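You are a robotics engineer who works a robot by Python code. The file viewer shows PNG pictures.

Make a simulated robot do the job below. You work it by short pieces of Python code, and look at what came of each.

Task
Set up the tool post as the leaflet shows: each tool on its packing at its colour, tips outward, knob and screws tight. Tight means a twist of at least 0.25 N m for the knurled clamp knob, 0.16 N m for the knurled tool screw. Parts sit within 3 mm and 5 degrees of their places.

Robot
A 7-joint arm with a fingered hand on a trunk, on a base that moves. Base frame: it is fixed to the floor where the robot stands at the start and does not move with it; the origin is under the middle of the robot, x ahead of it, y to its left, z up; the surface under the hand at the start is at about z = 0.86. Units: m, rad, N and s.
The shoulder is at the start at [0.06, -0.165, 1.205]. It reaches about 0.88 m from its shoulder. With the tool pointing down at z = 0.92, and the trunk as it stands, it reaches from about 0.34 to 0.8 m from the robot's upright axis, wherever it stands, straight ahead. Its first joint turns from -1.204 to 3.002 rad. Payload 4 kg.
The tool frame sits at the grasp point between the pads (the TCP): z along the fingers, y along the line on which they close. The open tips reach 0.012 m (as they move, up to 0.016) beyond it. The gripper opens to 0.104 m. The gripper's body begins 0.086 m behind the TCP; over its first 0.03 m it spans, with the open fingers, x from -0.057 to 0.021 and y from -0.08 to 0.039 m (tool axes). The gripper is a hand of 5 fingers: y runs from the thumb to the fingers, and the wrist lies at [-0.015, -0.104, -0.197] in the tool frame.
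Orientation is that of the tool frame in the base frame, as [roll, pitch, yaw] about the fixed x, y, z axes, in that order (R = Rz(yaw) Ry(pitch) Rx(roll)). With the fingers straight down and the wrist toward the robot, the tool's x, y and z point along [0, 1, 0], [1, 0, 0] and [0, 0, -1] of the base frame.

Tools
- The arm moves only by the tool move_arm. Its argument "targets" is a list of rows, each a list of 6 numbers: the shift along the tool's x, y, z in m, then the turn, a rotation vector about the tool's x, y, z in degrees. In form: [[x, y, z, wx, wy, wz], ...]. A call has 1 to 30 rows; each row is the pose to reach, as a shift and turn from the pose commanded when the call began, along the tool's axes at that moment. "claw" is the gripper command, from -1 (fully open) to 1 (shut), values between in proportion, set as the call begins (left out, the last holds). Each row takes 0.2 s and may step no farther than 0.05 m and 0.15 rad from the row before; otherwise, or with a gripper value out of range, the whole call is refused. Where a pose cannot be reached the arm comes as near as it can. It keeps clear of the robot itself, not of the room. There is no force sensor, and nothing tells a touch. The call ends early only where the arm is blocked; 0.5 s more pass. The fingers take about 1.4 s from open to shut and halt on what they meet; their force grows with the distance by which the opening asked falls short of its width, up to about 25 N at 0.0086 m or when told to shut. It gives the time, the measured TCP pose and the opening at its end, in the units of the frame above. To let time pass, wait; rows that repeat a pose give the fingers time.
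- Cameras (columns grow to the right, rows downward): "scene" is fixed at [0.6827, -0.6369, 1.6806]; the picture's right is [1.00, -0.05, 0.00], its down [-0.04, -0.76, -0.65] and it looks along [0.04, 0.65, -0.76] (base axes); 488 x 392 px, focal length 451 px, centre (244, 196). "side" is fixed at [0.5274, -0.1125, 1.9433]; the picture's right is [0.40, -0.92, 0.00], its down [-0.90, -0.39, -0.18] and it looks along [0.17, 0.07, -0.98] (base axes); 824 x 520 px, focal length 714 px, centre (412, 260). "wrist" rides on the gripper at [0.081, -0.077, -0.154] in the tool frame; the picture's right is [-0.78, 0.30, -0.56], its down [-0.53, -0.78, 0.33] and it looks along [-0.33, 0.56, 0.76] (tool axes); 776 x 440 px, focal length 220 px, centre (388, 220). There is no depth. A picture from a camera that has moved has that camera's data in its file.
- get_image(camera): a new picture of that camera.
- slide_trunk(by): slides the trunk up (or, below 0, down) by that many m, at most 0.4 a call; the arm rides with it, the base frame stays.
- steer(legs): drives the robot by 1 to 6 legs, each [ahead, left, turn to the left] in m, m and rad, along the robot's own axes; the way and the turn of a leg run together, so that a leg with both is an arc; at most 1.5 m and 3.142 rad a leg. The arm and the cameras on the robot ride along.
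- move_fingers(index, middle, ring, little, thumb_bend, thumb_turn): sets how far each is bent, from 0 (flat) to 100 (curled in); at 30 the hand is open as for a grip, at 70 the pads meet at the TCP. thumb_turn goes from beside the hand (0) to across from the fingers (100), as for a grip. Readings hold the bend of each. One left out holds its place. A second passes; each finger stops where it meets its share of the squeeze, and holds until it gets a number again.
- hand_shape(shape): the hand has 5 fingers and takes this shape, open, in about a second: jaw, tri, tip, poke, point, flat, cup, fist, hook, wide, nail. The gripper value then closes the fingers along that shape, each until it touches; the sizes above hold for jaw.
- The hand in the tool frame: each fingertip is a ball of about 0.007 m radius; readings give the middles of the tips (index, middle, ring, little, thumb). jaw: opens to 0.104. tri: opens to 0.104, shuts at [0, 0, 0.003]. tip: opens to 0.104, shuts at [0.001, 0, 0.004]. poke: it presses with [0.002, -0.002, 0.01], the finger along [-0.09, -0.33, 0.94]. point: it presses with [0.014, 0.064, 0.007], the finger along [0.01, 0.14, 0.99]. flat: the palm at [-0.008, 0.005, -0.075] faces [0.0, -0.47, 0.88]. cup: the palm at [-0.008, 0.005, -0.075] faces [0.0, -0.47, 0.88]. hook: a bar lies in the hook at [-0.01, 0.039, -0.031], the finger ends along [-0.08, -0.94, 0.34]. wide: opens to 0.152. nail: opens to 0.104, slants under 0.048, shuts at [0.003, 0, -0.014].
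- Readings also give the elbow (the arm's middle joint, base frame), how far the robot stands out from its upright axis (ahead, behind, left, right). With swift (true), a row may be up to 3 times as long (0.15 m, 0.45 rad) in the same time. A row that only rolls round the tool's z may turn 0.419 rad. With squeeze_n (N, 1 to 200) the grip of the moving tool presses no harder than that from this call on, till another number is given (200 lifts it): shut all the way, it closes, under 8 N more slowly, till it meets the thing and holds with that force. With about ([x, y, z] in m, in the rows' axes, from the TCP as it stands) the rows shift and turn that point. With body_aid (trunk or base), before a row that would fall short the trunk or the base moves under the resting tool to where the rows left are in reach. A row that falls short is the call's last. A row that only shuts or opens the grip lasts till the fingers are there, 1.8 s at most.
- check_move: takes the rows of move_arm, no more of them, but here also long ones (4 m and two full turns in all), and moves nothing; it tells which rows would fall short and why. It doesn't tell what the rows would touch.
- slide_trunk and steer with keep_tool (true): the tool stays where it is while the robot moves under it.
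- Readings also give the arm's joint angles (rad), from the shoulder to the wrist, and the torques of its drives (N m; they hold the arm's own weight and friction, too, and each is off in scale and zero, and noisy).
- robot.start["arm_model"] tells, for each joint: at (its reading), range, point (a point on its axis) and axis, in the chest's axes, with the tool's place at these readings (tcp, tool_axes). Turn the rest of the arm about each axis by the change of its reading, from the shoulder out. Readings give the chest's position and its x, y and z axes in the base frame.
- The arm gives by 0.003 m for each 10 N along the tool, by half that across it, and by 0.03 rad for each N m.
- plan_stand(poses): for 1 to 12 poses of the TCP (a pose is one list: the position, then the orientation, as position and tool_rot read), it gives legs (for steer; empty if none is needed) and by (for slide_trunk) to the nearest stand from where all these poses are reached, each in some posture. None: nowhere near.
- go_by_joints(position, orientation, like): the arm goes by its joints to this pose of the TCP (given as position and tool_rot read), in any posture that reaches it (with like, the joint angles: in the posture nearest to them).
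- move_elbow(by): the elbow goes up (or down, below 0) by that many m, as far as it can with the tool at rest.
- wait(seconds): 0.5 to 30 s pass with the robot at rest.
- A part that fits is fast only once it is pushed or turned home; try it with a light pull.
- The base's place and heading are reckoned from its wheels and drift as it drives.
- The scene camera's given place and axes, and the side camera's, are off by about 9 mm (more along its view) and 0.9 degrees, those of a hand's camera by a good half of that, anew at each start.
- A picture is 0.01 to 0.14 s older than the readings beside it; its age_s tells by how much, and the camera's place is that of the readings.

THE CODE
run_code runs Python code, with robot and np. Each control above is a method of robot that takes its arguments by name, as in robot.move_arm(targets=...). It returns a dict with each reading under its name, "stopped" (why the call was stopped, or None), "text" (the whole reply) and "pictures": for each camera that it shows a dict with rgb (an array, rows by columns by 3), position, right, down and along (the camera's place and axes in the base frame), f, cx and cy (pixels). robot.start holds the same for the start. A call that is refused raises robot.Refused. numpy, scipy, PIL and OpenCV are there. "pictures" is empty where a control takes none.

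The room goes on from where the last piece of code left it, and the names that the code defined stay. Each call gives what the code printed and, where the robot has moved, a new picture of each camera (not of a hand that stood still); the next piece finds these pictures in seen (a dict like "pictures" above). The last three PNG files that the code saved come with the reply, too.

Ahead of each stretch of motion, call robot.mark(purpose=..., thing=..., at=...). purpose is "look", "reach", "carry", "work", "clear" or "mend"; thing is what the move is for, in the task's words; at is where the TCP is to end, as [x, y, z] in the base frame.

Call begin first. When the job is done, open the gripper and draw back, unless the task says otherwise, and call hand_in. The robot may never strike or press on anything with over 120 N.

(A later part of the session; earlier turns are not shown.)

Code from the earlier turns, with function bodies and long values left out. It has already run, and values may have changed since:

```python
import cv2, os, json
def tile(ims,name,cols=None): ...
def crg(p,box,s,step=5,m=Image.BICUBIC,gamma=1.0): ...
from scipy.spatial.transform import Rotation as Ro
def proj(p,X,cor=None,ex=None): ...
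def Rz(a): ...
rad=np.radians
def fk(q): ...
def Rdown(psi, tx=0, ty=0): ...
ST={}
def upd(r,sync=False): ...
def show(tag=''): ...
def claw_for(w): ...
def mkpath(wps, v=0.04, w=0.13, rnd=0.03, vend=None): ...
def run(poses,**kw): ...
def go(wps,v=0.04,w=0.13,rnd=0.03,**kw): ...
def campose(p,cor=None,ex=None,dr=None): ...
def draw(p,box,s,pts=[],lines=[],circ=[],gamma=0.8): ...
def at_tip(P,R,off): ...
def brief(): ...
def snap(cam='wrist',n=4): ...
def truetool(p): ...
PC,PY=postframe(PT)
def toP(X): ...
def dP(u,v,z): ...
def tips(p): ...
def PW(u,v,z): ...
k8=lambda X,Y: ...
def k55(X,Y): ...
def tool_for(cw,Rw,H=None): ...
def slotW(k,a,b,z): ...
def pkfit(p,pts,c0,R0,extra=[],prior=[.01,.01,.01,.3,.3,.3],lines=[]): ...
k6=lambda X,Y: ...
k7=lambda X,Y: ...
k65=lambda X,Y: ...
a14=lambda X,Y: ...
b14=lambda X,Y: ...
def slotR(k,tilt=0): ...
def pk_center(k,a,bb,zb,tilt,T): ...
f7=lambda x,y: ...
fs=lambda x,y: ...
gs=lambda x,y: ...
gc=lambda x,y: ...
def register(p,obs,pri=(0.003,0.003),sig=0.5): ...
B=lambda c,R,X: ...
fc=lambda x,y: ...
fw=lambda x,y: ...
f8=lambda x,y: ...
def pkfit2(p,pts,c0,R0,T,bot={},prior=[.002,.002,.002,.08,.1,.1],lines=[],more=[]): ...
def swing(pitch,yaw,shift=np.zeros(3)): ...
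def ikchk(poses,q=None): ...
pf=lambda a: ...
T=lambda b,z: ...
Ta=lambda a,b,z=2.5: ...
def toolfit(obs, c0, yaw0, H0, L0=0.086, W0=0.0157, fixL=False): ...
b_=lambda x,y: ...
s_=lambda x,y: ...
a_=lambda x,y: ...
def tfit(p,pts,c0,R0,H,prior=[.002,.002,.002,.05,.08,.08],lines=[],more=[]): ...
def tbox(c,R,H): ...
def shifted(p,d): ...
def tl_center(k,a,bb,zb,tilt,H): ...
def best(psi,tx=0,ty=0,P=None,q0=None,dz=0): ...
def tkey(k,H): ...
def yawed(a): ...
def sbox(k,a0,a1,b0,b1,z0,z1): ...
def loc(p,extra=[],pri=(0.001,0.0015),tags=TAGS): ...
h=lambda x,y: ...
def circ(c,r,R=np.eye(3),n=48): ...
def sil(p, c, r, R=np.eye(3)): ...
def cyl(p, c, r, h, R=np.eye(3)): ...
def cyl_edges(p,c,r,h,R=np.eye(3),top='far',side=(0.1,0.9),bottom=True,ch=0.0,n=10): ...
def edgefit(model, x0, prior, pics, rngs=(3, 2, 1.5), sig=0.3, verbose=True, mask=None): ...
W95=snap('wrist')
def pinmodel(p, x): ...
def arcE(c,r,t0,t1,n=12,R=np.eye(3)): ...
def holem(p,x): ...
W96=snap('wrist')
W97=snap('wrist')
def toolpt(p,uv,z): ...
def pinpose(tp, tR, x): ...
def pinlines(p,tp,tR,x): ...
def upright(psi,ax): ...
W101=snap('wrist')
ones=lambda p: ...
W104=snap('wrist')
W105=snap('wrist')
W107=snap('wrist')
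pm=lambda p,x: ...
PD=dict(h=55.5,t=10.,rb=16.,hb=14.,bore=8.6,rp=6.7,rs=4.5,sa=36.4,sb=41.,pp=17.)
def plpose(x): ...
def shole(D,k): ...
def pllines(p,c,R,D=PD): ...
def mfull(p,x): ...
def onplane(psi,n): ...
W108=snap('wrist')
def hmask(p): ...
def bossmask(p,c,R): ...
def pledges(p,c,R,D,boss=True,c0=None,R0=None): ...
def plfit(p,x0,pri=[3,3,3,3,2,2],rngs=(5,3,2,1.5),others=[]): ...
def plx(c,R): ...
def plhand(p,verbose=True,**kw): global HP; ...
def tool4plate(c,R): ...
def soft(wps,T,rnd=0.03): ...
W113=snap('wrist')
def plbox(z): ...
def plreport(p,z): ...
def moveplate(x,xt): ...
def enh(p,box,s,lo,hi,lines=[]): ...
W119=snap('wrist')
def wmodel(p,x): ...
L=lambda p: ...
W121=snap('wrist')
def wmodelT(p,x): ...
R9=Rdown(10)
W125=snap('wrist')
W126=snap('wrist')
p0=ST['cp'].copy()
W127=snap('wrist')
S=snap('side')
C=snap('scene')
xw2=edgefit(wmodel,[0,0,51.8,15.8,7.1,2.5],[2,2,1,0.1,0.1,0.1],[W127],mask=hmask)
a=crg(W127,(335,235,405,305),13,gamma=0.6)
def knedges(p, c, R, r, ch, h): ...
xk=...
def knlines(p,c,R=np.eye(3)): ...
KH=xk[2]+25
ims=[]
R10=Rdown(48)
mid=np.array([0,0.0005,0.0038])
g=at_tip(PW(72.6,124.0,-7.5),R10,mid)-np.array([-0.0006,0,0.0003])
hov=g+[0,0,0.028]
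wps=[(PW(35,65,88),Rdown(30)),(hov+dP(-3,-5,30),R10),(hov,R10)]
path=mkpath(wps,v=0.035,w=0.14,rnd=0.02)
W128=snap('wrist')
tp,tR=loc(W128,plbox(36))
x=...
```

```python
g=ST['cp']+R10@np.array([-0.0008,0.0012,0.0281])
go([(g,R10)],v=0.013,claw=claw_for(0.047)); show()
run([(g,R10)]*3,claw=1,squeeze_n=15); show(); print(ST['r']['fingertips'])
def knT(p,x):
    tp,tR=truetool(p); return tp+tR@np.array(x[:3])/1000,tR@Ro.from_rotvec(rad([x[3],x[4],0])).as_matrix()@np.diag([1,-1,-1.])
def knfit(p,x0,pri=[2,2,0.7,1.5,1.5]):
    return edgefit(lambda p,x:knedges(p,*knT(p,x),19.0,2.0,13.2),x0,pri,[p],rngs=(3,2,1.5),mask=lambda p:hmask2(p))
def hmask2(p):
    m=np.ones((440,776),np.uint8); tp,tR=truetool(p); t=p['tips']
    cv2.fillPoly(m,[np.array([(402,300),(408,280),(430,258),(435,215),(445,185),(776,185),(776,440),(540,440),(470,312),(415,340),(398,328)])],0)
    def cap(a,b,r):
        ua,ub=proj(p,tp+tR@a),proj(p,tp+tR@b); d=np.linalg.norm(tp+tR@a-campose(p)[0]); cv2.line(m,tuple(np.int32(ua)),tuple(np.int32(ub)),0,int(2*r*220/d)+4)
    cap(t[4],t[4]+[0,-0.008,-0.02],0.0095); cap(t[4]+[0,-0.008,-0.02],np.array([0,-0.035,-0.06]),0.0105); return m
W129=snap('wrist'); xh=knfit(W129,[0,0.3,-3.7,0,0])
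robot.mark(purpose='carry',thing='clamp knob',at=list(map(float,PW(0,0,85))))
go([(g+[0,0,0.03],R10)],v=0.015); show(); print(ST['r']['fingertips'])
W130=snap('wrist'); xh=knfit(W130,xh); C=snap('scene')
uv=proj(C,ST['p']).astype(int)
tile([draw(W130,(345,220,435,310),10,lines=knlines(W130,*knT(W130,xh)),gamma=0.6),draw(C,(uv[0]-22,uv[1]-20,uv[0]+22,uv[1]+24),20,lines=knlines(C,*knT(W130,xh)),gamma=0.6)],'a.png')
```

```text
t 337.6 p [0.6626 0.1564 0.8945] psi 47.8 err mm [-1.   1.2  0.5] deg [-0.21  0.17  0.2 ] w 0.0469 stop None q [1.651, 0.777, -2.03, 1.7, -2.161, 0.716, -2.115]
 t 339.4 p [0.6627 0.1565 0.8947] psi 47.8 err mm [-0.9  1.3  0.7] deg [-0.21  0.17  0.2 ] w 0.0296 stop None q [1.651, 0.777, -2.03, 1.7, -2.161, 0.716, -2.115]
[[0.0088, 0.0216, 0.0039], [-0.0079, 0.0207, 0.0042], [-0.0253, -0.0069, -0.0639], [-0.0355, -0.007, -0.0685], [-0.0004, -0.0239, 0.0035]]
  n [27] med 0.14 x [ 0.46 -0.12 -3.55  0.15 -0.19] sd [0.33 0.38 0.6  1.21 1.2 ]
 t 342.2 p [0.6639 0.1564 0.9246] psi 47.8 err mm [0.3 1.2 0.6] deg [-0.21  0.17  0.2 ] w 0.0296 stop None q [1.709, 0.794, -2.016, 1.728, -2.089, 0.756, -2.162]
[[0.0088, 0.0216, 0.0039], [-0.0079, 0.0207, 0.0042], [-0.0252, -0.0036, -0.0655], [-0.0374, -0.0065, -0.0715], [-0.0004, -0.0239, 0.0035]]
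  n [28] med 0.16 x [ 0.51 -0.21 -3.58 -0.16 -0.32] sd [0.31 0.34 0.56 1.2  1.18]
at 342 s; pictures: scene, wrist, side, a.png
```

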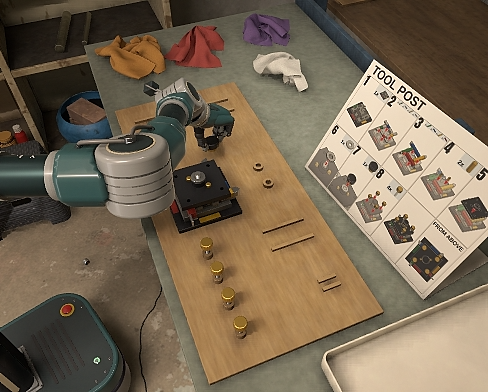

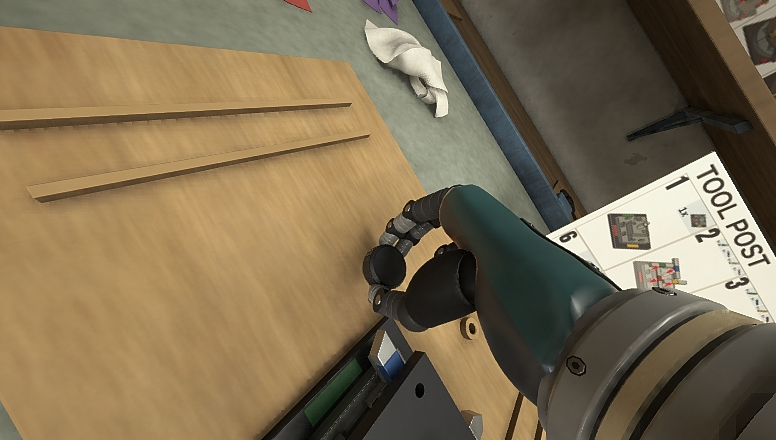

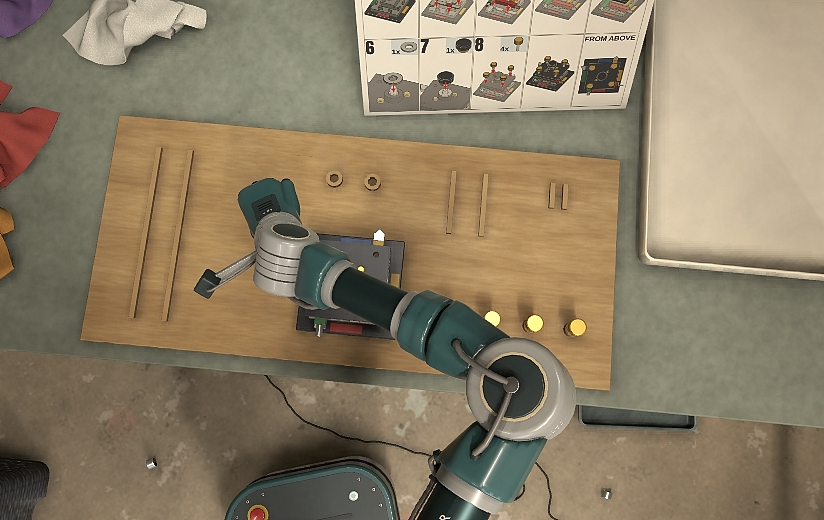

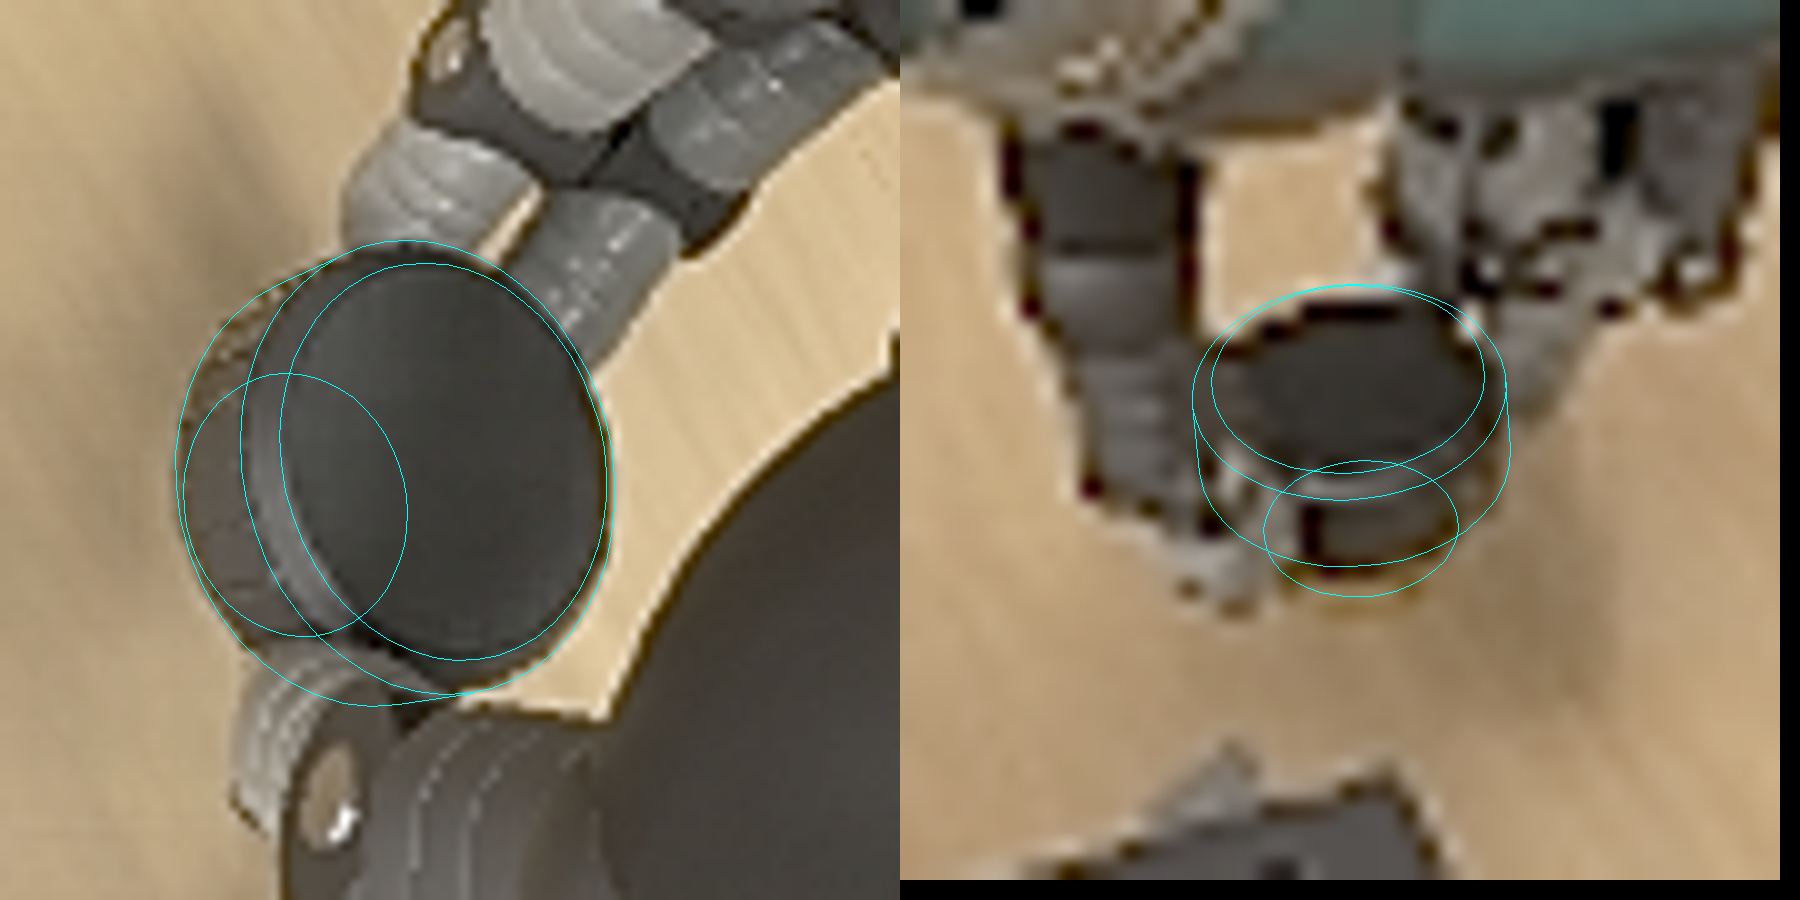

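```python
kb=np.array([0.0005,-0.0002,0.0214])
hov=at_tip(PW(0,0,69.5),R10,kb)-np.array([-0.0008,0.0002,0.0])
wps=[(PW(62,106,80),R10),(PW(25,43,101),R10),(hov+[0,0,0.007],R10),(hov,R10)]
path=soft(wps,11,rnd=0.012); ikchk(path); print(np.round([toP(p) for p,_ in path]))
run(path); show(); brief()
W131=snap('wrist'); C=snap('scene'); S=snap('side'); tp,tR=loc(W131,plbox(36))
def kmask(p):
    m=hmask(p); cv2.circle(m,(385,267),27,0,-1); return m
def plfit2(p,x0=[0,0.3,35.6,-0.35,0,0],mask=kmask,pri=[2,2,1.5,0.5,0.3,0.3]):
    c0,R0=plpose(x0)
    return edgefit(lambda p,x:pledges(p,*plpose(x),PD,boss=False,c0=c0,R0=R0),x0,pri,[p],rngs=(3,2,1.5),mask=mask)
xpl=plfit2(W131); xh=knfit(W131,xh); c,R=knT(W131,xh); print('knob top',toP(c),'bottom',toP(c-R[:,2]*0.025))
uv=proj(C,ST['p']).astype(int)
Lw=[circ(PW(0,0,51.8),0.0158),circ(PW(0,0,35.6),0.0158),circ(PW(-17,17,40),0.006),circ(PW(17,-17,40),0.006)]
tile([draw(W131,(325,220,425,320),9,lines=knlines(W131,c,R)+Lw,gamma=0.6),draw(C,(uv[0]-22,uv[1]-14,uv[0]+22,uv[1]+30),20,lines=knlines(C,c,R)+Lw,gamma=0.6)],'a.png')
```

```text
ik [(True, np.float64(0.72)), (True, np.float64(0.72)), (True, np.float64(0.7)), (True, np.float64(0.68)), (True, np.float64(0.65)), (True, np.float64(0.57)), (True, np.float64(0.5)), (True, np.float64(0.46)), (True, np.float64(0.43)), (True, np.float64(0.42)), (True, np.float64(0.42))] (True, np.float64(0.42)) [ 1.65  1.29 -1.74  2.09 -1.99  0.95 -2.46]
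[[ 74. 123.  28.]
 [ 72. 120.  36.]
 [ 69. 116.  50.]
 [ 64. 109.  71.]
 [ 52.  89.  86.]
 [ 36.  62.  95.]
 [ 22.  38. 100.]
 [ 11.  17.  99.]
 [  4.   5.  97.]
 [  1.  -1.  93.]
 [  1.  -1.  91.]]
 t 344.8 p [0.6288 0.0165 0.9896] psi 47.8 err mm [-1.   1.4  0.6] deg [-0.09  0.17  0.2 ] w 0.0295 stop None q [1.908, 1.265, -2.032, 2.105, -1.986, 0.88, -2.391]
   tips [0.0088, 0.0216, 0.0039] [-0.0004, -0.0239, 0.0035] bend [59.0, 59.0, 100.0, 100.0, 58.0, 100.0] tq [9.79, -1.65, 8.55, -0.49, -0.09, -0.6, -0.02]
  locate n 103 med 0.1 ex [-1.4  0.6  0.1  0.1 -0.1 -7. ]
true [0.6284 0.0161 0.9887] psi 48.03 true-cmd mm [-1.4  1.  -0.3] deg [ 0.09 -0.05 -0.03]
  n [75] med 0.10 x [-0.47  0.64 36.11 -0.33 -0.04  0.02] sd [0.12 0.11 0.33 0.11 0.26 0.23]
  n [28] med 0.14 x [ 0.45 -0.17 -3.49  0.02 -0.38] sd [0.31 0.38 0.62 1.25 1.18]
knob top [-0.2618  0.9274 94.0429] bottom [-0.2057  0.7403 69.0436]
at 345 s; pictures: scene, wrist, side, a.png
```

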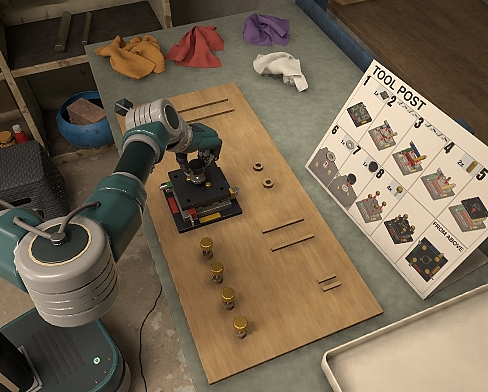

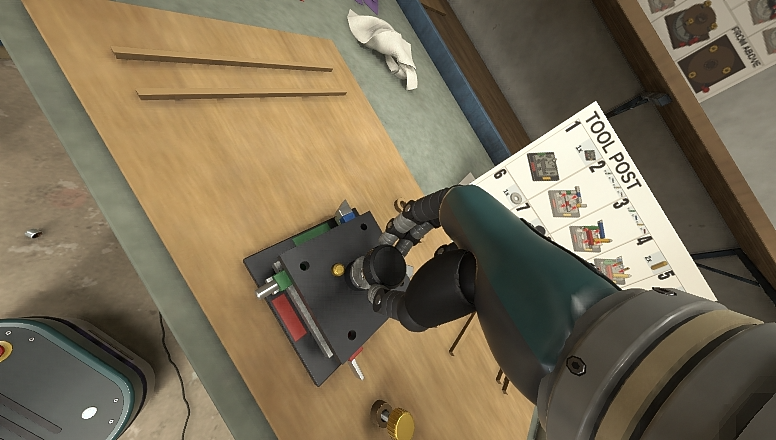

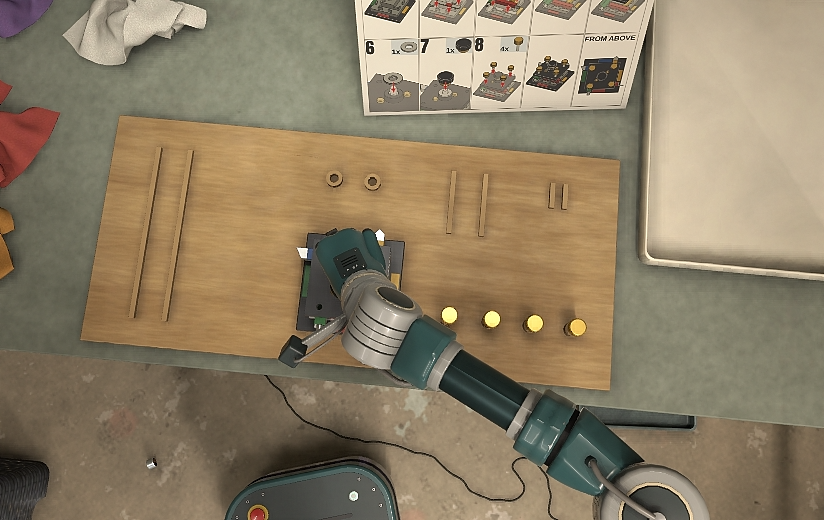

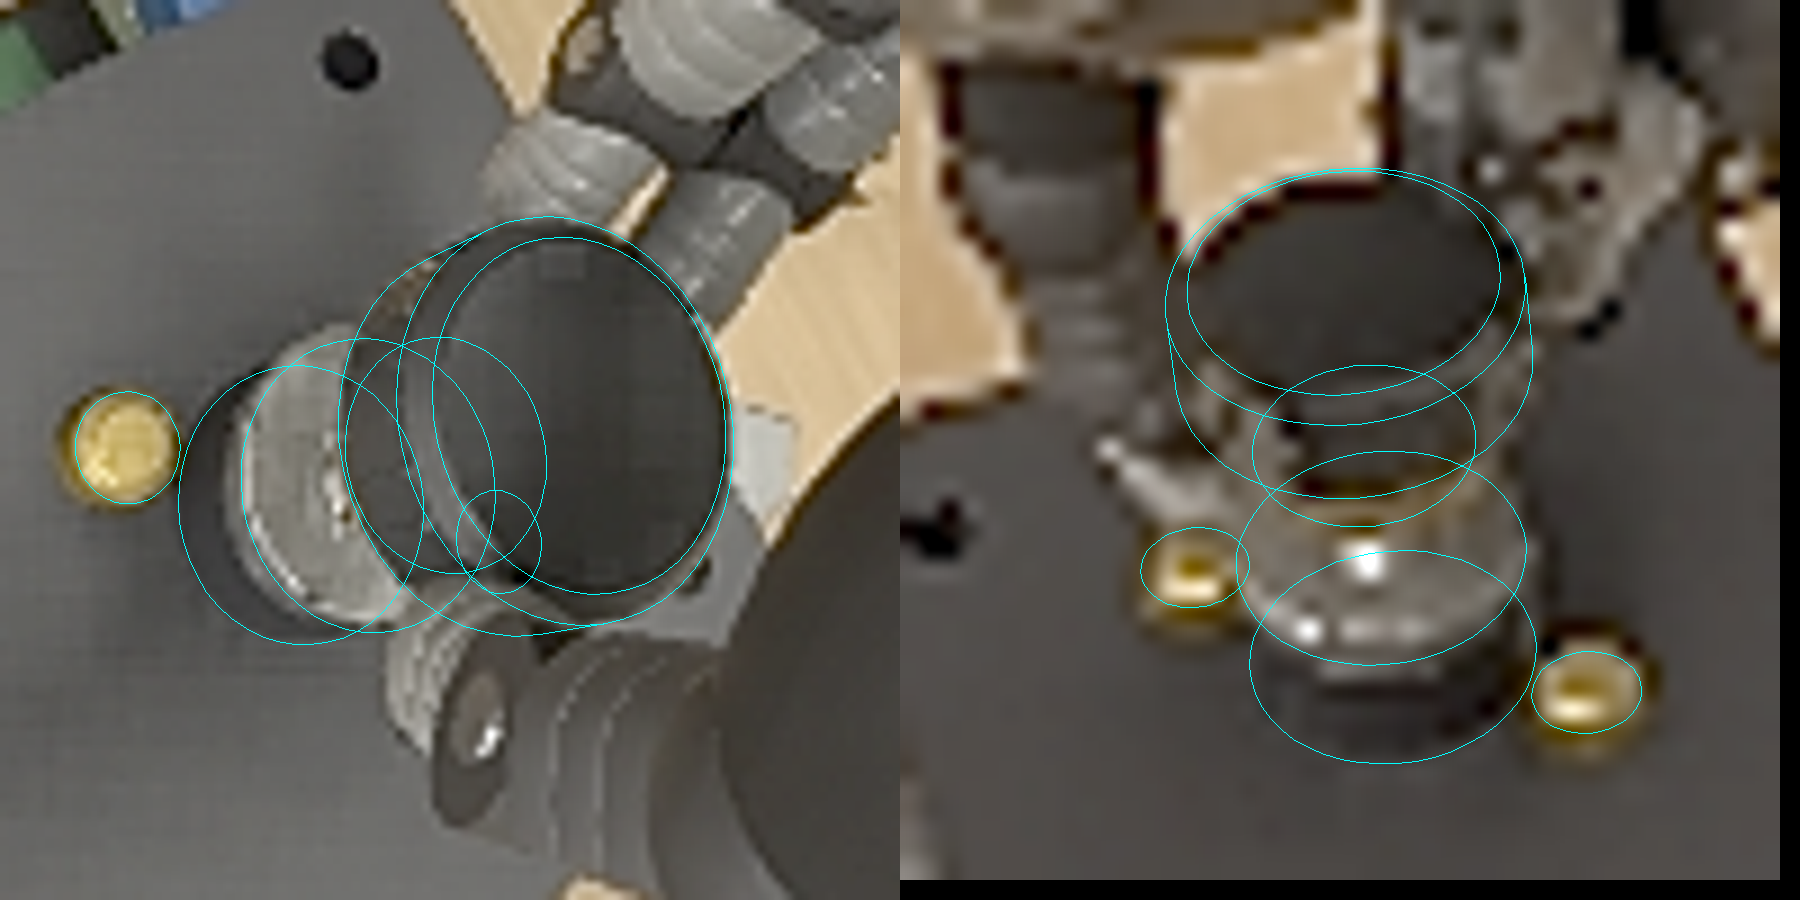

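```python
def tq(): return np.array(ST['r']['joint torques'])
def Jm():
    q=np.array(ST['r']['joint angles']); P,Rr,ps,axs=fk(q); return np.c_[np.cross(axs,P-ps),axs]
def fz(t0):
    J=Jm()[:,2]; w=1/np.array([0.5,0.5,0.5,0.4,0.2,0.15,0.08])**2; return -((tq()-t0)*J*w).sum()/(J*J*w).sum()
p0=ST['cp']+dP(0,-0.5,0); t0=tq()
run([(p0+[0,0,-z/1000],R10) for z in (2.5,5,7)]); show(); brief(); print('Fz',fz(t0))
W132=snap('wrist'); tp,tR=loc(W132,plbox(36)); xpl=plfit2(W132); xh=knfit(W132,xh); c,R=knT(W132,xh); print('knob top',toP(c),'bottom',toP(c-R[:,2]*0.025))
```

```text
t 345.8 p [0.6291 0.0154 0.983 ] psi 47.8 err mm [-0.8  0.8  1. ] deg [-0.21  0.17  0.2 ] w 0.0295 stop None q [1.892, 1.265, -2.035, 2.103, -2.007, 0.866, -2.381]
   tips [0.0088, 0.0216, 0.0039] [-0.0007, -0.0231, 0.0034] bend [59.0, 59.0, 100.0, 100.0, 58.0, 100.0] tq [9.67, -1.11, 8.22, 0.29, -0.17, -0.48, 0.03]
Fz 0.6301344175533492
  locate n 104 med 0.17 ex [-0.   0.9 -0.1  0.3 -0.  -0.4]
true [0.6291 0.0152 0.9827] psi 47.83 true-cmd mm [-0.9  0.7  0.6] deg [-0.09  0.17  0.17]
  n [76] med 0.08 x [-0.37  0.25 36.42 -0.53  0.04  0.03] sd [0.12 0.1  0.3  0.11 0.25 0.22]
  n [28] med 0.10 x [ 0.41  0.15 -3.38 -0.45  0.49] sd [0.31 0.36 0.62 1.28 1.44]
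knob top [ 0.393   0.0482 87.9138] bottom [ 0.4502  0.4163 62.9166]
at 346 s; pictures: scene, wrist, side
```

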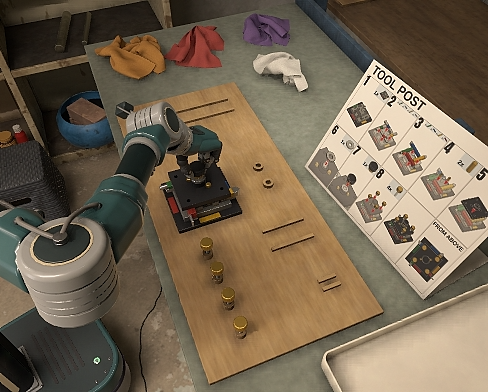

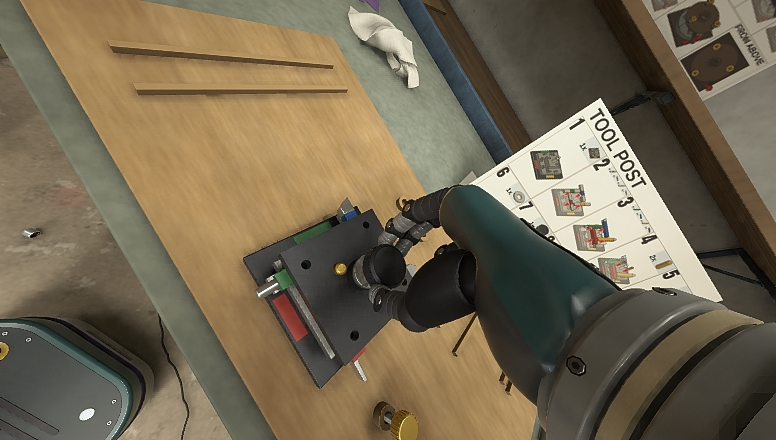

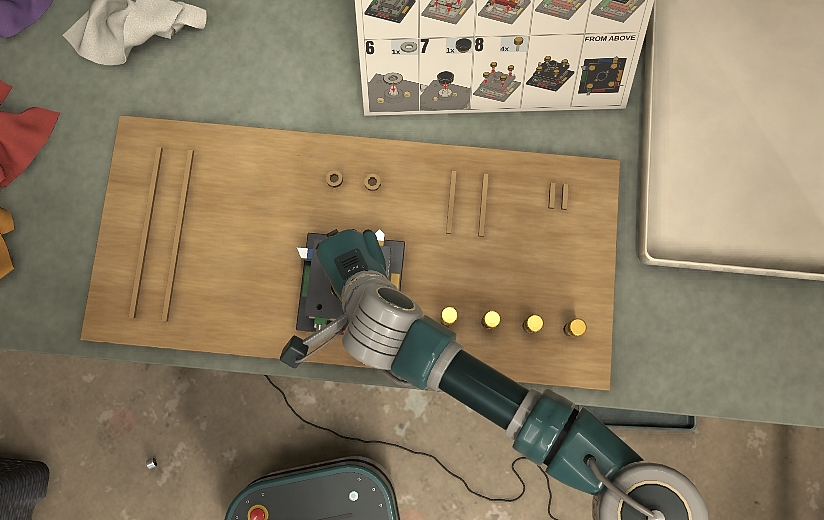

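```python
t0=tq(); p0=ST['cp'].copy()
for z in (3,6,9):
    run([(p0+[0,0,-(z-1.5)/1000],R10),(p0+[0,0,-z/1000],R10)]); show(); f=fz(t0); print('Fz',f,tq())
    if f>3 or ST['p'][2]-ST['cp'][2]>0.0024: break
W133=snap('wrist'); tp,tR=loc(W133,plbox(36)); xpl=plfit2(W133); xh=knfit(W133,xh); c,R=knT(W133,xh); print('knob top',toP(c),'bottom',toP(c-R[:,2]*0.025))
```

```text
t 346.5 p [0.6301 0.0153 0.9817] psi 47.9 err mm [0.2 0.7 2.7] deg [-0.26  0.11  0.15] w 0.0296 stop None q [1.888, 1.267, -2.035, 2.103, -2.012, 0.86, -2.379]
Fz 4.915041712121892 [ 7.21 -1.86  6.7  -0.53  0.24 -0.01 -0.03]
  locate n 103 med 0.14 ex [-0.4  0.3 -0.4  0.3 -0.3 -0.5]
true [0.6289 0.0151 0.9822] psi 47.81 true-cmd mm [-1.1  0.6  3.2] deg [-0.4   0.11  0.19]
  n [75] med 0.08 x [-0.51  0.23 36.62 -0.58  0.02 -0.  ] sd [0.12 0.1  0.3  0.11 0.25 0.22]
  n [27] med 0.15 x [ 0.25  0.47 -3.37 -0.62  0.39] sd [0.31 0.35 0.59 1.19 1.17]
knob top [ 0.5455  0.0385 87.4917] bottom [ 0.8144  0.4534 62.4966]
at 346 s; pictures: scene, wrist, side
```

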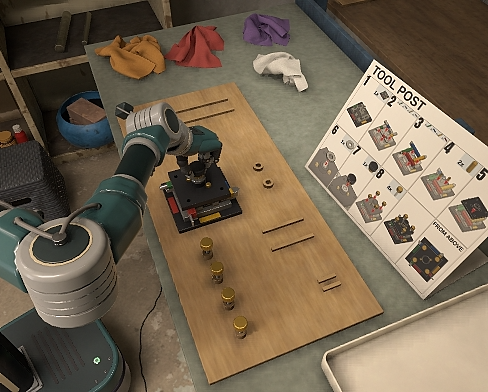

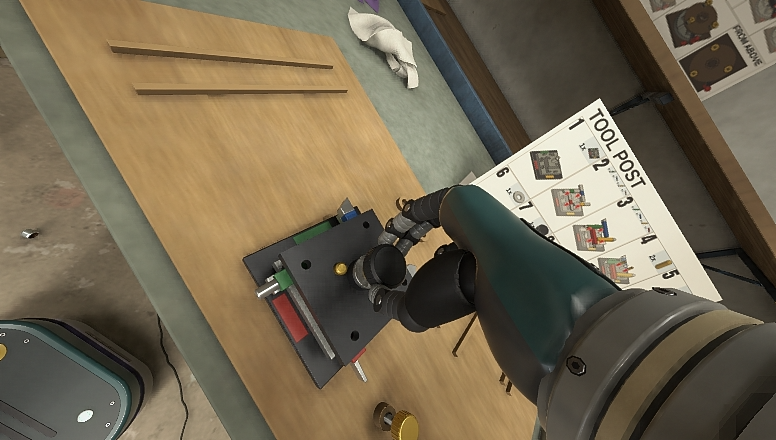

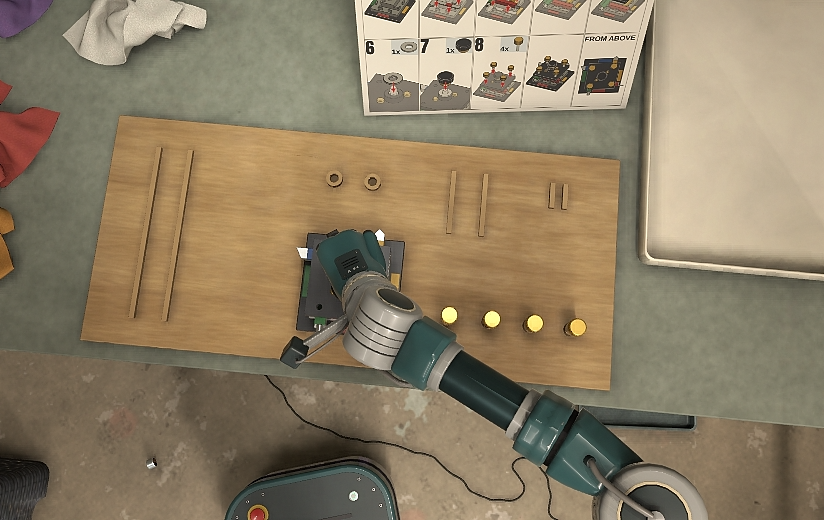

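```python
r=robot.check_move(targets=[[0,0,0,0,0,a] for a in np.arange(15,316,15)]); print(r['text'][:1500]); print([ (k,ST['r'][k]) for k in ST['r'] if 'allow' in k])
```

```text
every row is in reach
fingertips at the last pose, as now bent (base frame): [[0.62, 0.036, 0.975], [0.637, 0.037, 0.975], [0.655, 0.012, 1.045], [0.667, 0.011, 1.05], [0.631, -0.008, 0.976]]
[("joints allow a turn about the tool's z of", [5.76, -0.349])]
at 346 s; pictures: scene, wrist, side
```

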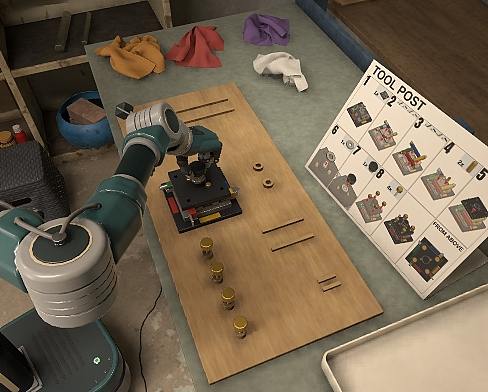

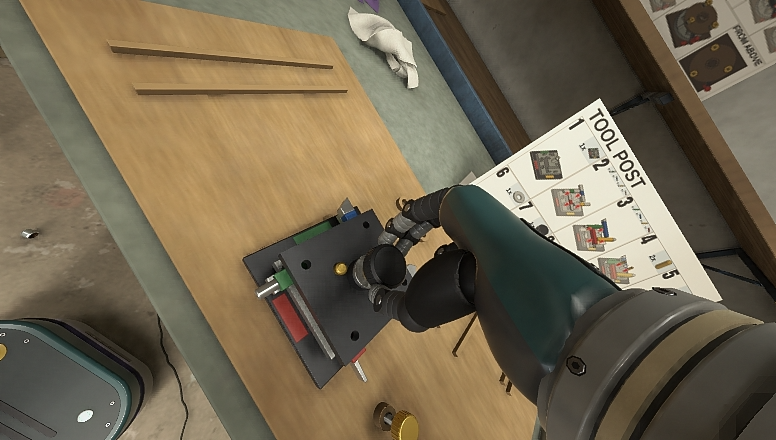

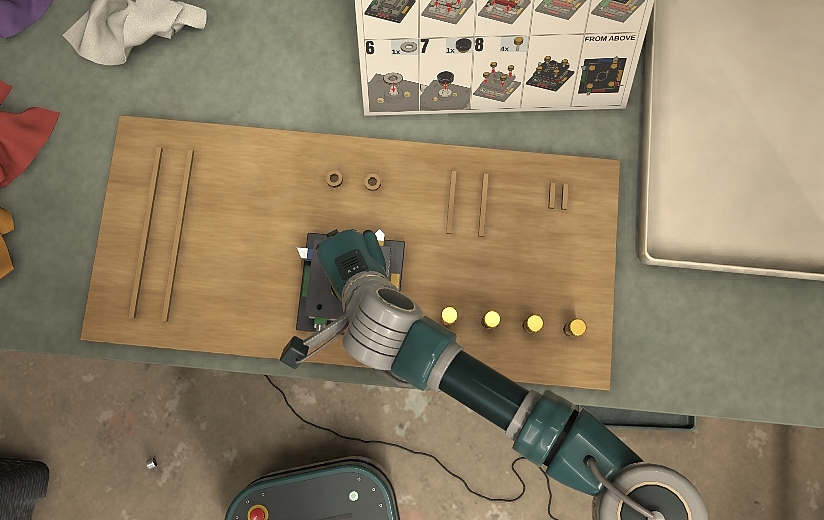

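```python
PSI=[48.0]
def roll(d,step=14,dz=0,shift=None,**kw):
    # turn clockwise (seen from above) by d degrees about the tool's z; dz: mm down on the way
    n=max(1,int(np.ceil(abs(d)/step))); w=np.ones(n+(1 if n>2 else 0))
    if n>2: w[0]=0.5; w[-1]=0.5
    s=np.cumsum(w)/w.sum(); sh=np.array([0,0,dz/1000.]) if shift is None else ST['cR'].T@np.array(shift)+[0,0,dz/1000.]
    ok=True; done=0
    while done<len(s):
        ch=s[done:done+30]; s0=s[done-1] if done else 0; done+=len(ch)
        sh_=Rz(rad(d*s0)).T@sh
        r=robot.move_arm(targets=[[*map(float,sh_*(k-s0)),0,0,float(d*(k-s0))] for k in ch],**kw); k=ch[-1]-s0
        ST['cp']=ST['cp']+ST['cR']@sh_*k; ST['cR']=ST['cR']@Rz(rad(d*k)); upd(r); PSI[0]-=d*k
        if r['stopped'] or 'short' in r['text'].lower(): print('!!',r['stopped'],r['text'][:700]); return False
    return True
def knrep(name=None):
    global xh
    p=snap('wrist'); tp,tR=truetool(p); x=plfit2(p,pri=[2,2,1.5,0.5,0.3,0.3]); xh=knfit(p,xh); c,R=knT(p,xh); cc,RR=plpose(x)
    print('  knob top rel. plate',np.round(RR.T@(c-cc)*1000+[0,0,35.6],2)); return p
robot.mark(purpose='work',thing='clamp knob',at=list(map(float,PW(0,0,73))))
roll(150,step=12); show(); brief(); W134=knrep()
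```

```text
t 349.6 p [0.6281 0.0154 0.981 ] psi -101.7 err mm [-1.8  0.8  2. ] deg [ 0.21 -0.06 -0.25] w 0.0306 stop None q [1.873, 0.609, -2.117, 1.515, -1.288, 1.871, 0.005]
   tips [0.0088, 0.0214, 0.0042] [-0.0012, -0.0246, 0.0032] bend [59.0, 60.0, 100.0, 100.0, 58.0, 100.0] tq [14.23, 0.57, 5.64, -2.42, -0.38, 0.35, 0.18]
  n [68] med 0.18 x [-0.02  0.67 36.38 -0.73 -0.08 -0.02] sd [0.15 0.12 0.42 0.14 0.3  0.28]
  n [28] med 0.24 x [-0.57  0.13 -3.15 -1.07 -0.33] sd [0.35 0.43 0.69 1.48 1.49]
  knob top rel. plate [-0.32 -0.72 85.45]
at 350 s; pictures: scene, wrist, side
```

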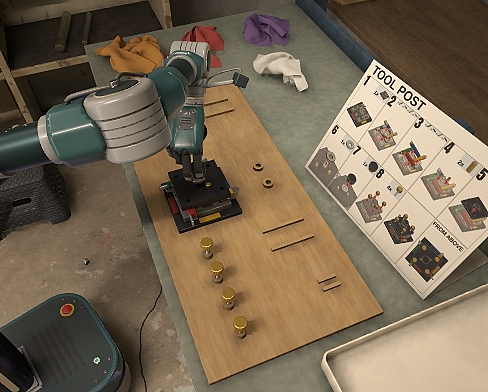

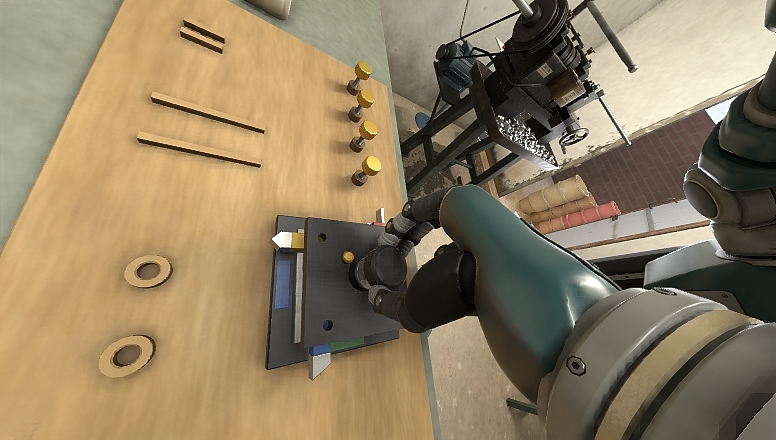

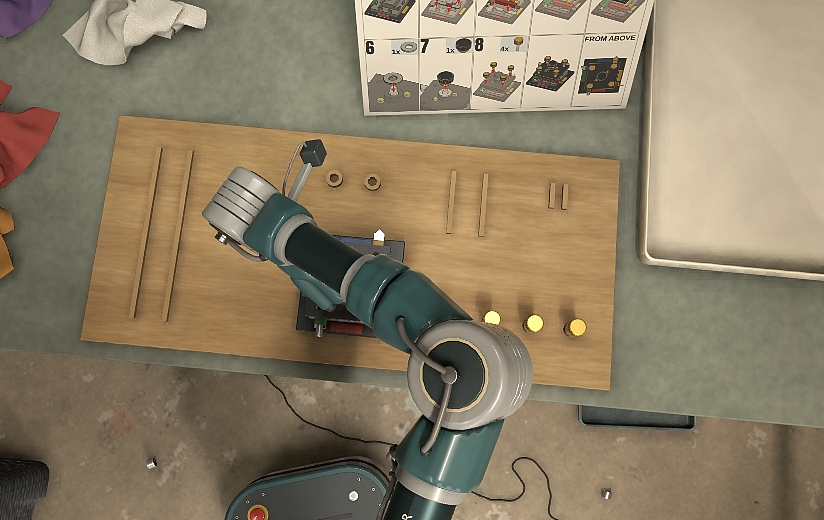

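```python
def roll(d,step=16,dz=0,shift=(0,0,0),**kw):
    # turn clockwise (seen from above) by d degrees about the tool's z; the small shift goes with the first row
    a=abs(d); first=min(8.0,a); last=min(step*0.5,a-first); n=int(np.ceil((a-first-last)/step-1e-9))
    inc=[first]+([(a-first-last)/n]*n if n>0 else [])+([last] if last>0 else []); s=np.sign(d)*np.cumsum(inc); assert len(s)<=30
    sh=ST['cR'].T@np.array(shift,float)+[0,0,dz/1000.]
    r=robot.move_arm(targets=[[*map(float,sh),0,0,float(k)] for k in s],**kw)
    ST['cp']=ST['cp']+ST['cR']@sh; ST['cR']=ST['cR']@Rz(rad(d)); upd(r); PSI[0]-=d
    if r['stopped'] or 'short' in r['text'].lower(): print('!!',r['stopped'],r['text'][:700]); return False
    return True
roll(160,step=16,dz=1.0); show(); brief(); W135=knrep()
```

```text
t 352.1 p [0.6309 0.0163 0.9796] psi 98.2 err mm [1.  1.7 1.6] deg [-0.26  0.23 -0.23] w 0.0306 stop None q [1.99, 1.178, -2.18, 1.782, -0.986, 0.824, 2.318]
   tips [0.0097, 0.0221, 0.0035] [0.0006, -0.0231, 0.0029] bend [59.0, 59.0, 100.0, 100.0, 57.0, 100.0] tq [9.29, -1.92, 6.1, -0.41, 0.41, 0.01, 0.14]
  n [62] med 0.11 x [ 0.06  0.3  36.29 -0.53 -0.04 -0.01] sd [0.13 0.17 0.37 0.15 0.25 0.24]
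  n [26] med 0.30 x [ 0.29  0.4  -3.38 -1.1  -4.72] sd [0.48 0.44 0.73 1.4  3.14]
  knob top rel. plate [ 0.68 -0.04 85.  ]
at 352 s; pictures: scene, wrist, side
```

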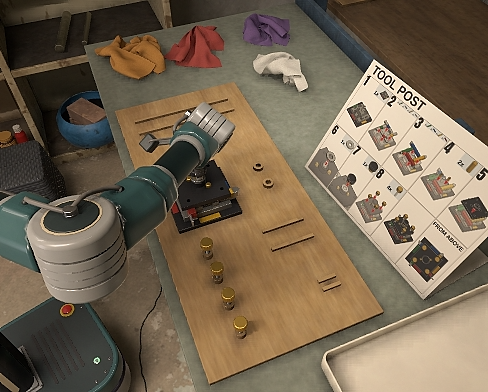

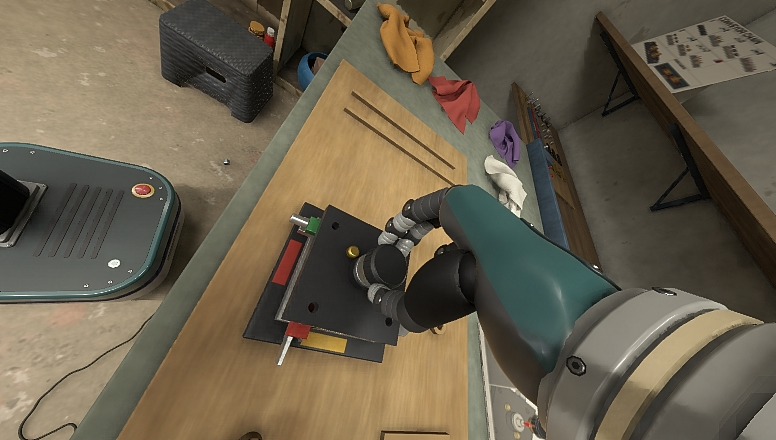

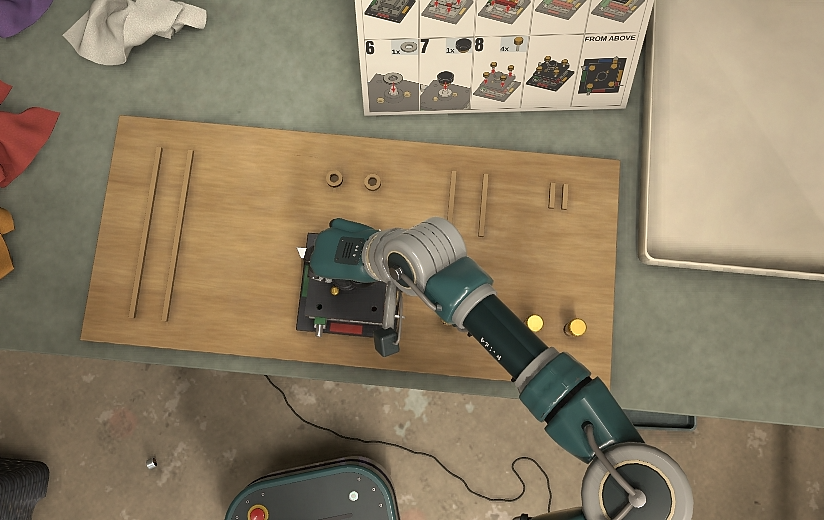

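```python
p0=ST['cp'].copy(); R=ST['cR'].copy()
robot.mark(purpose='reach',thing='clamp knob',at=list(map(float,p0+[0,0,0.023])))
run([(p0+[0,0,0.0012],R)],claw=claw_for(0.05)); go([(p0+[0,0,0.023],R)],v=0.013); show()
W136=snap('wrist'); xpl=plfit2(W136,mask=hmask)
x=edgefit(lambda p,x:knedges(p,PW(*x[:3]),np.eye(3),19.0,2.0,13.2),[xpl[0],xpl[1]-0.3,85+xpl[2]-35.6],[0.3,0.3,2],[W136],mask=hmask); print('knob top rel',x[2]-xpl[2]+35.6)
upd(robot.hand_shape(shape='point')); show(); print(ST['r']['fingertips'],ST['r']['bend'])
W137=snap('wrist'); C=snap('scene'); S=snap('side')
draw(W137,(310,150,500,340),5,circ=[(t,0.007) for t in tips(W137)],gamma=0.6).save('a.png')
```

```text
 t 354.1 p [0.6301 0.0141 1.0018] psi 98.1 err mm [ 0.2 -0.5  0.8] deg [-0.15 -0.11 -0.11] w 0.0499 stop None q [2.033, 1.189, -2.164, 1.794, -0.995, 0.869, 2.351]
  n [67] med 0.10 x [ 0.88  0.58 36.65 -0.49 -0.01 -0.05] sd [0.15 0.23 0.48 0.15 0.26 0.24]
  n [32] med 0.19 x [ 1.77  0.31 86.11] sd [0.37 0.22 0.67]
knob top rel 85.059865075452
 t 355.7 p [0.6301 0.014  1.0017] psi 98.1 err mm [ 0.2 -0.6  0.7] deg [-0.15 -0.11 -0.11] w 0.0 stop None q [2.033, 1.189, -2.164, 1.794, -0.995, 0.869, 2.351]
[[0.0139, 0.0671, -0.0025], [-0.0098, -0.0084, -0.0524], [-0.0246, -0.0101, -0.06], [-0.0381, -0.0114, -0.0611], [0.0189, 0.0328, -0.0275]] [26.0, 97.0, 98.0, 96.0, 99.0, 61.0]
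at 356 s; pictures: scene, wrist, side, a.png
```

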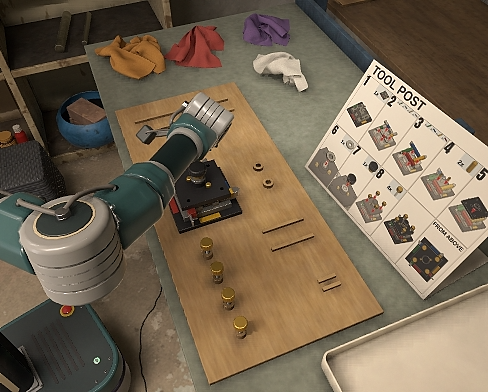

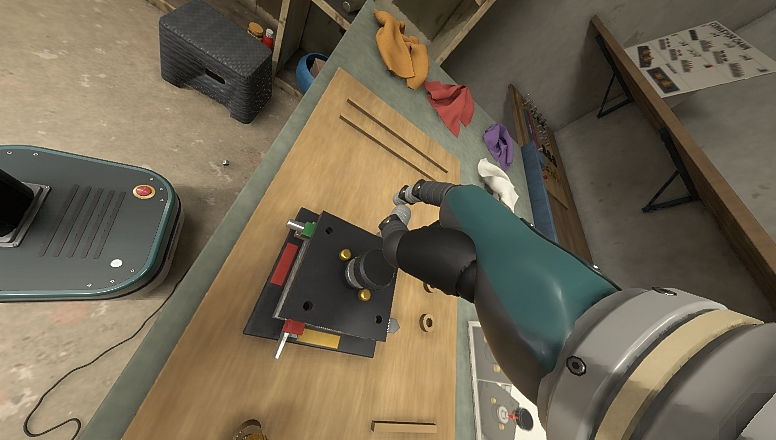

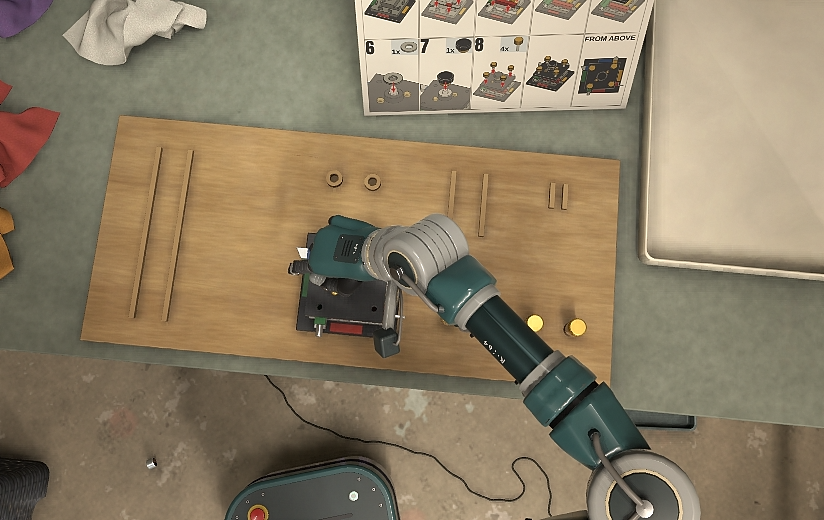

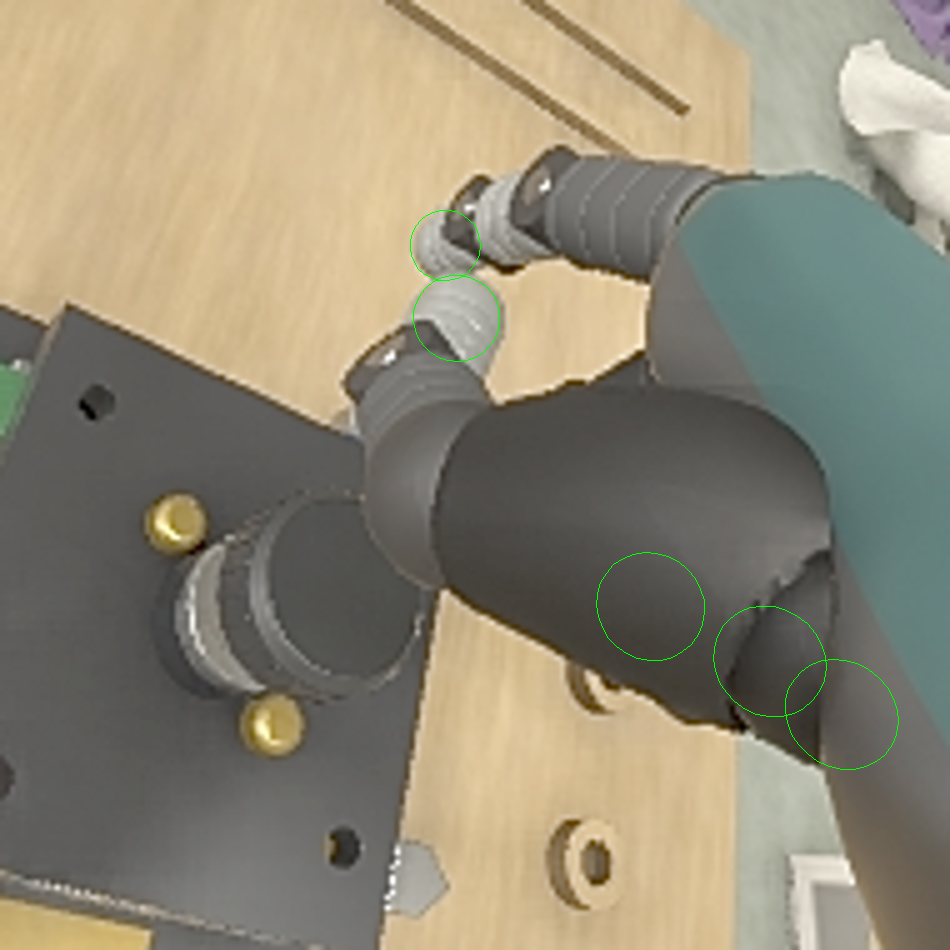

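```python
fdir=np.array([0.01,0.14,0.99]); fdir/=np.linalg.norm(fdir); ftip=np.array([0.0139,0.066,-0.002])
R11=upright(128,fdir); KC=PW(0,0,0)[:2]
def fpos(c,r,th,z,R,off): return at_tip(np.r_[c+r/1000*np.array([np.cos(rad(th)),np.sin(rad(th))]),PC[2]+z/1000],R,ftip)-off
off=np.array([-0.0005,0,0.0005]); g=fpos(KC,31,125,77.5,R11,off)
wps=[(fpos(KC,40,120,96,R11,off),R11),(g,R11)]
path=mkpath(wps,v=0.015,w=0.14,rnd=0.01); print(len(path)); print(np.round([toP(p+R@ftip) for p,R in path]))
orb=[(fpos(KC,24,125-30*k,77,R11,off),R11) for k in range(1,13)]; ikchk(path+orb)
robot.mark(purpose='reach',thing='clamp knob',at=list(map(float,g)))
run(path); PSI[0]=128-360; show(); brief()
W138=snap('wrist'); C=snap('scene'); S=snap('side')
def pmask(p):
    m=np.ones((440,776),np.uint8); cv2.fillPoly(m,[np.array([(388,190),(405,182),(440,176),(776,176),(776,440),(540,440),(470,305),(450,298),(396,271),(379,250),(376,225),(390,208)])],0); return m
def plfit3(p,mask,knobz=85):
    m=mask(p); u=proj(p,PW(0,0,knobz-5)); u2=proj(p,PW(0,0,40)); d=np.linalg.norm(PW(0,0,knobz)-campose(p)[0]); cv2.line(m,tuple(np.int32(u)),tuple(np.int32(u2)),0,int(2*0.019*220/d)+5)
    return plfit2(p,mask=lambda p:m)
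xpl=plfit3(W138,pmask); print('tip',toP(tips(W138)[0])-np.r_[xpl[:3]-[0,0.3,35.6]], 'planned',toP(g+off+R11@ftip))
c,R=plpose(xpl); draw(W138,(310,150,500,340),5,lines=pllines(W138,c,R)+knlines(W138,c+[0,0,0.0494]),circ=[(tips(W138)[0],0.007)],gamma=0.6).save('a.png')
```

```text
7
[[ -4.  64. 104.]
 [ -5.  59. 102.]
 [ -7.  53.  99.]
 [ -8.  46.  97.]
 [ -9.  38.  93.]
 [ -9.  32.  82.]
 [ -9.  29.  77.]]
ik [(True, np.float64(0.59)), (True, np.float64(0.79)), (True, np.float64(0.65)), (True, np.float64(0.68)), (True, np.float64(0.64)), (True, np.float64(0.62)), (True, np.float64(0.61)), (True, np.float64(0.64)), (True, np.float64(0.67)), (True, np.float64(0.67))] (True, np.float64(0.67)) [ 1.64  1.06 -1.72  1.47 -1.04  1.34  1.82]
 t 357.5 p [ 0.664  -0.002   0.9827] psi 127.9 err mm [1.5 0.3 0.2] deg [ 0.01 -0.05  0.08] w 0.0958 stop None q [1.895, 1.019, -2.075, 1.503, -0.885, 1.211, 1.766]
   tips [0.0139, 0.0633, 0.0] [0.0183, 0.0312, -0.0269] bend [29.0, 100.0, 100.0, 100.0, 100.0, 87.0] tq [12.63, -1.29, 7.94, -0.55, 0.81, -0.29, 0.08]
  n [69] med 0.09 x [ 0.27  0.61 36.63 -0.61  0.03 -0.04] sd [0.12 0.14 0.34 0.13 0.23 0.27]
tip [-8.1881 26.2592 74.6666] planned [-9.6456 29.4612 77.5   ]
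at 358 s; pictures: scene, wrist, side, a.png
```

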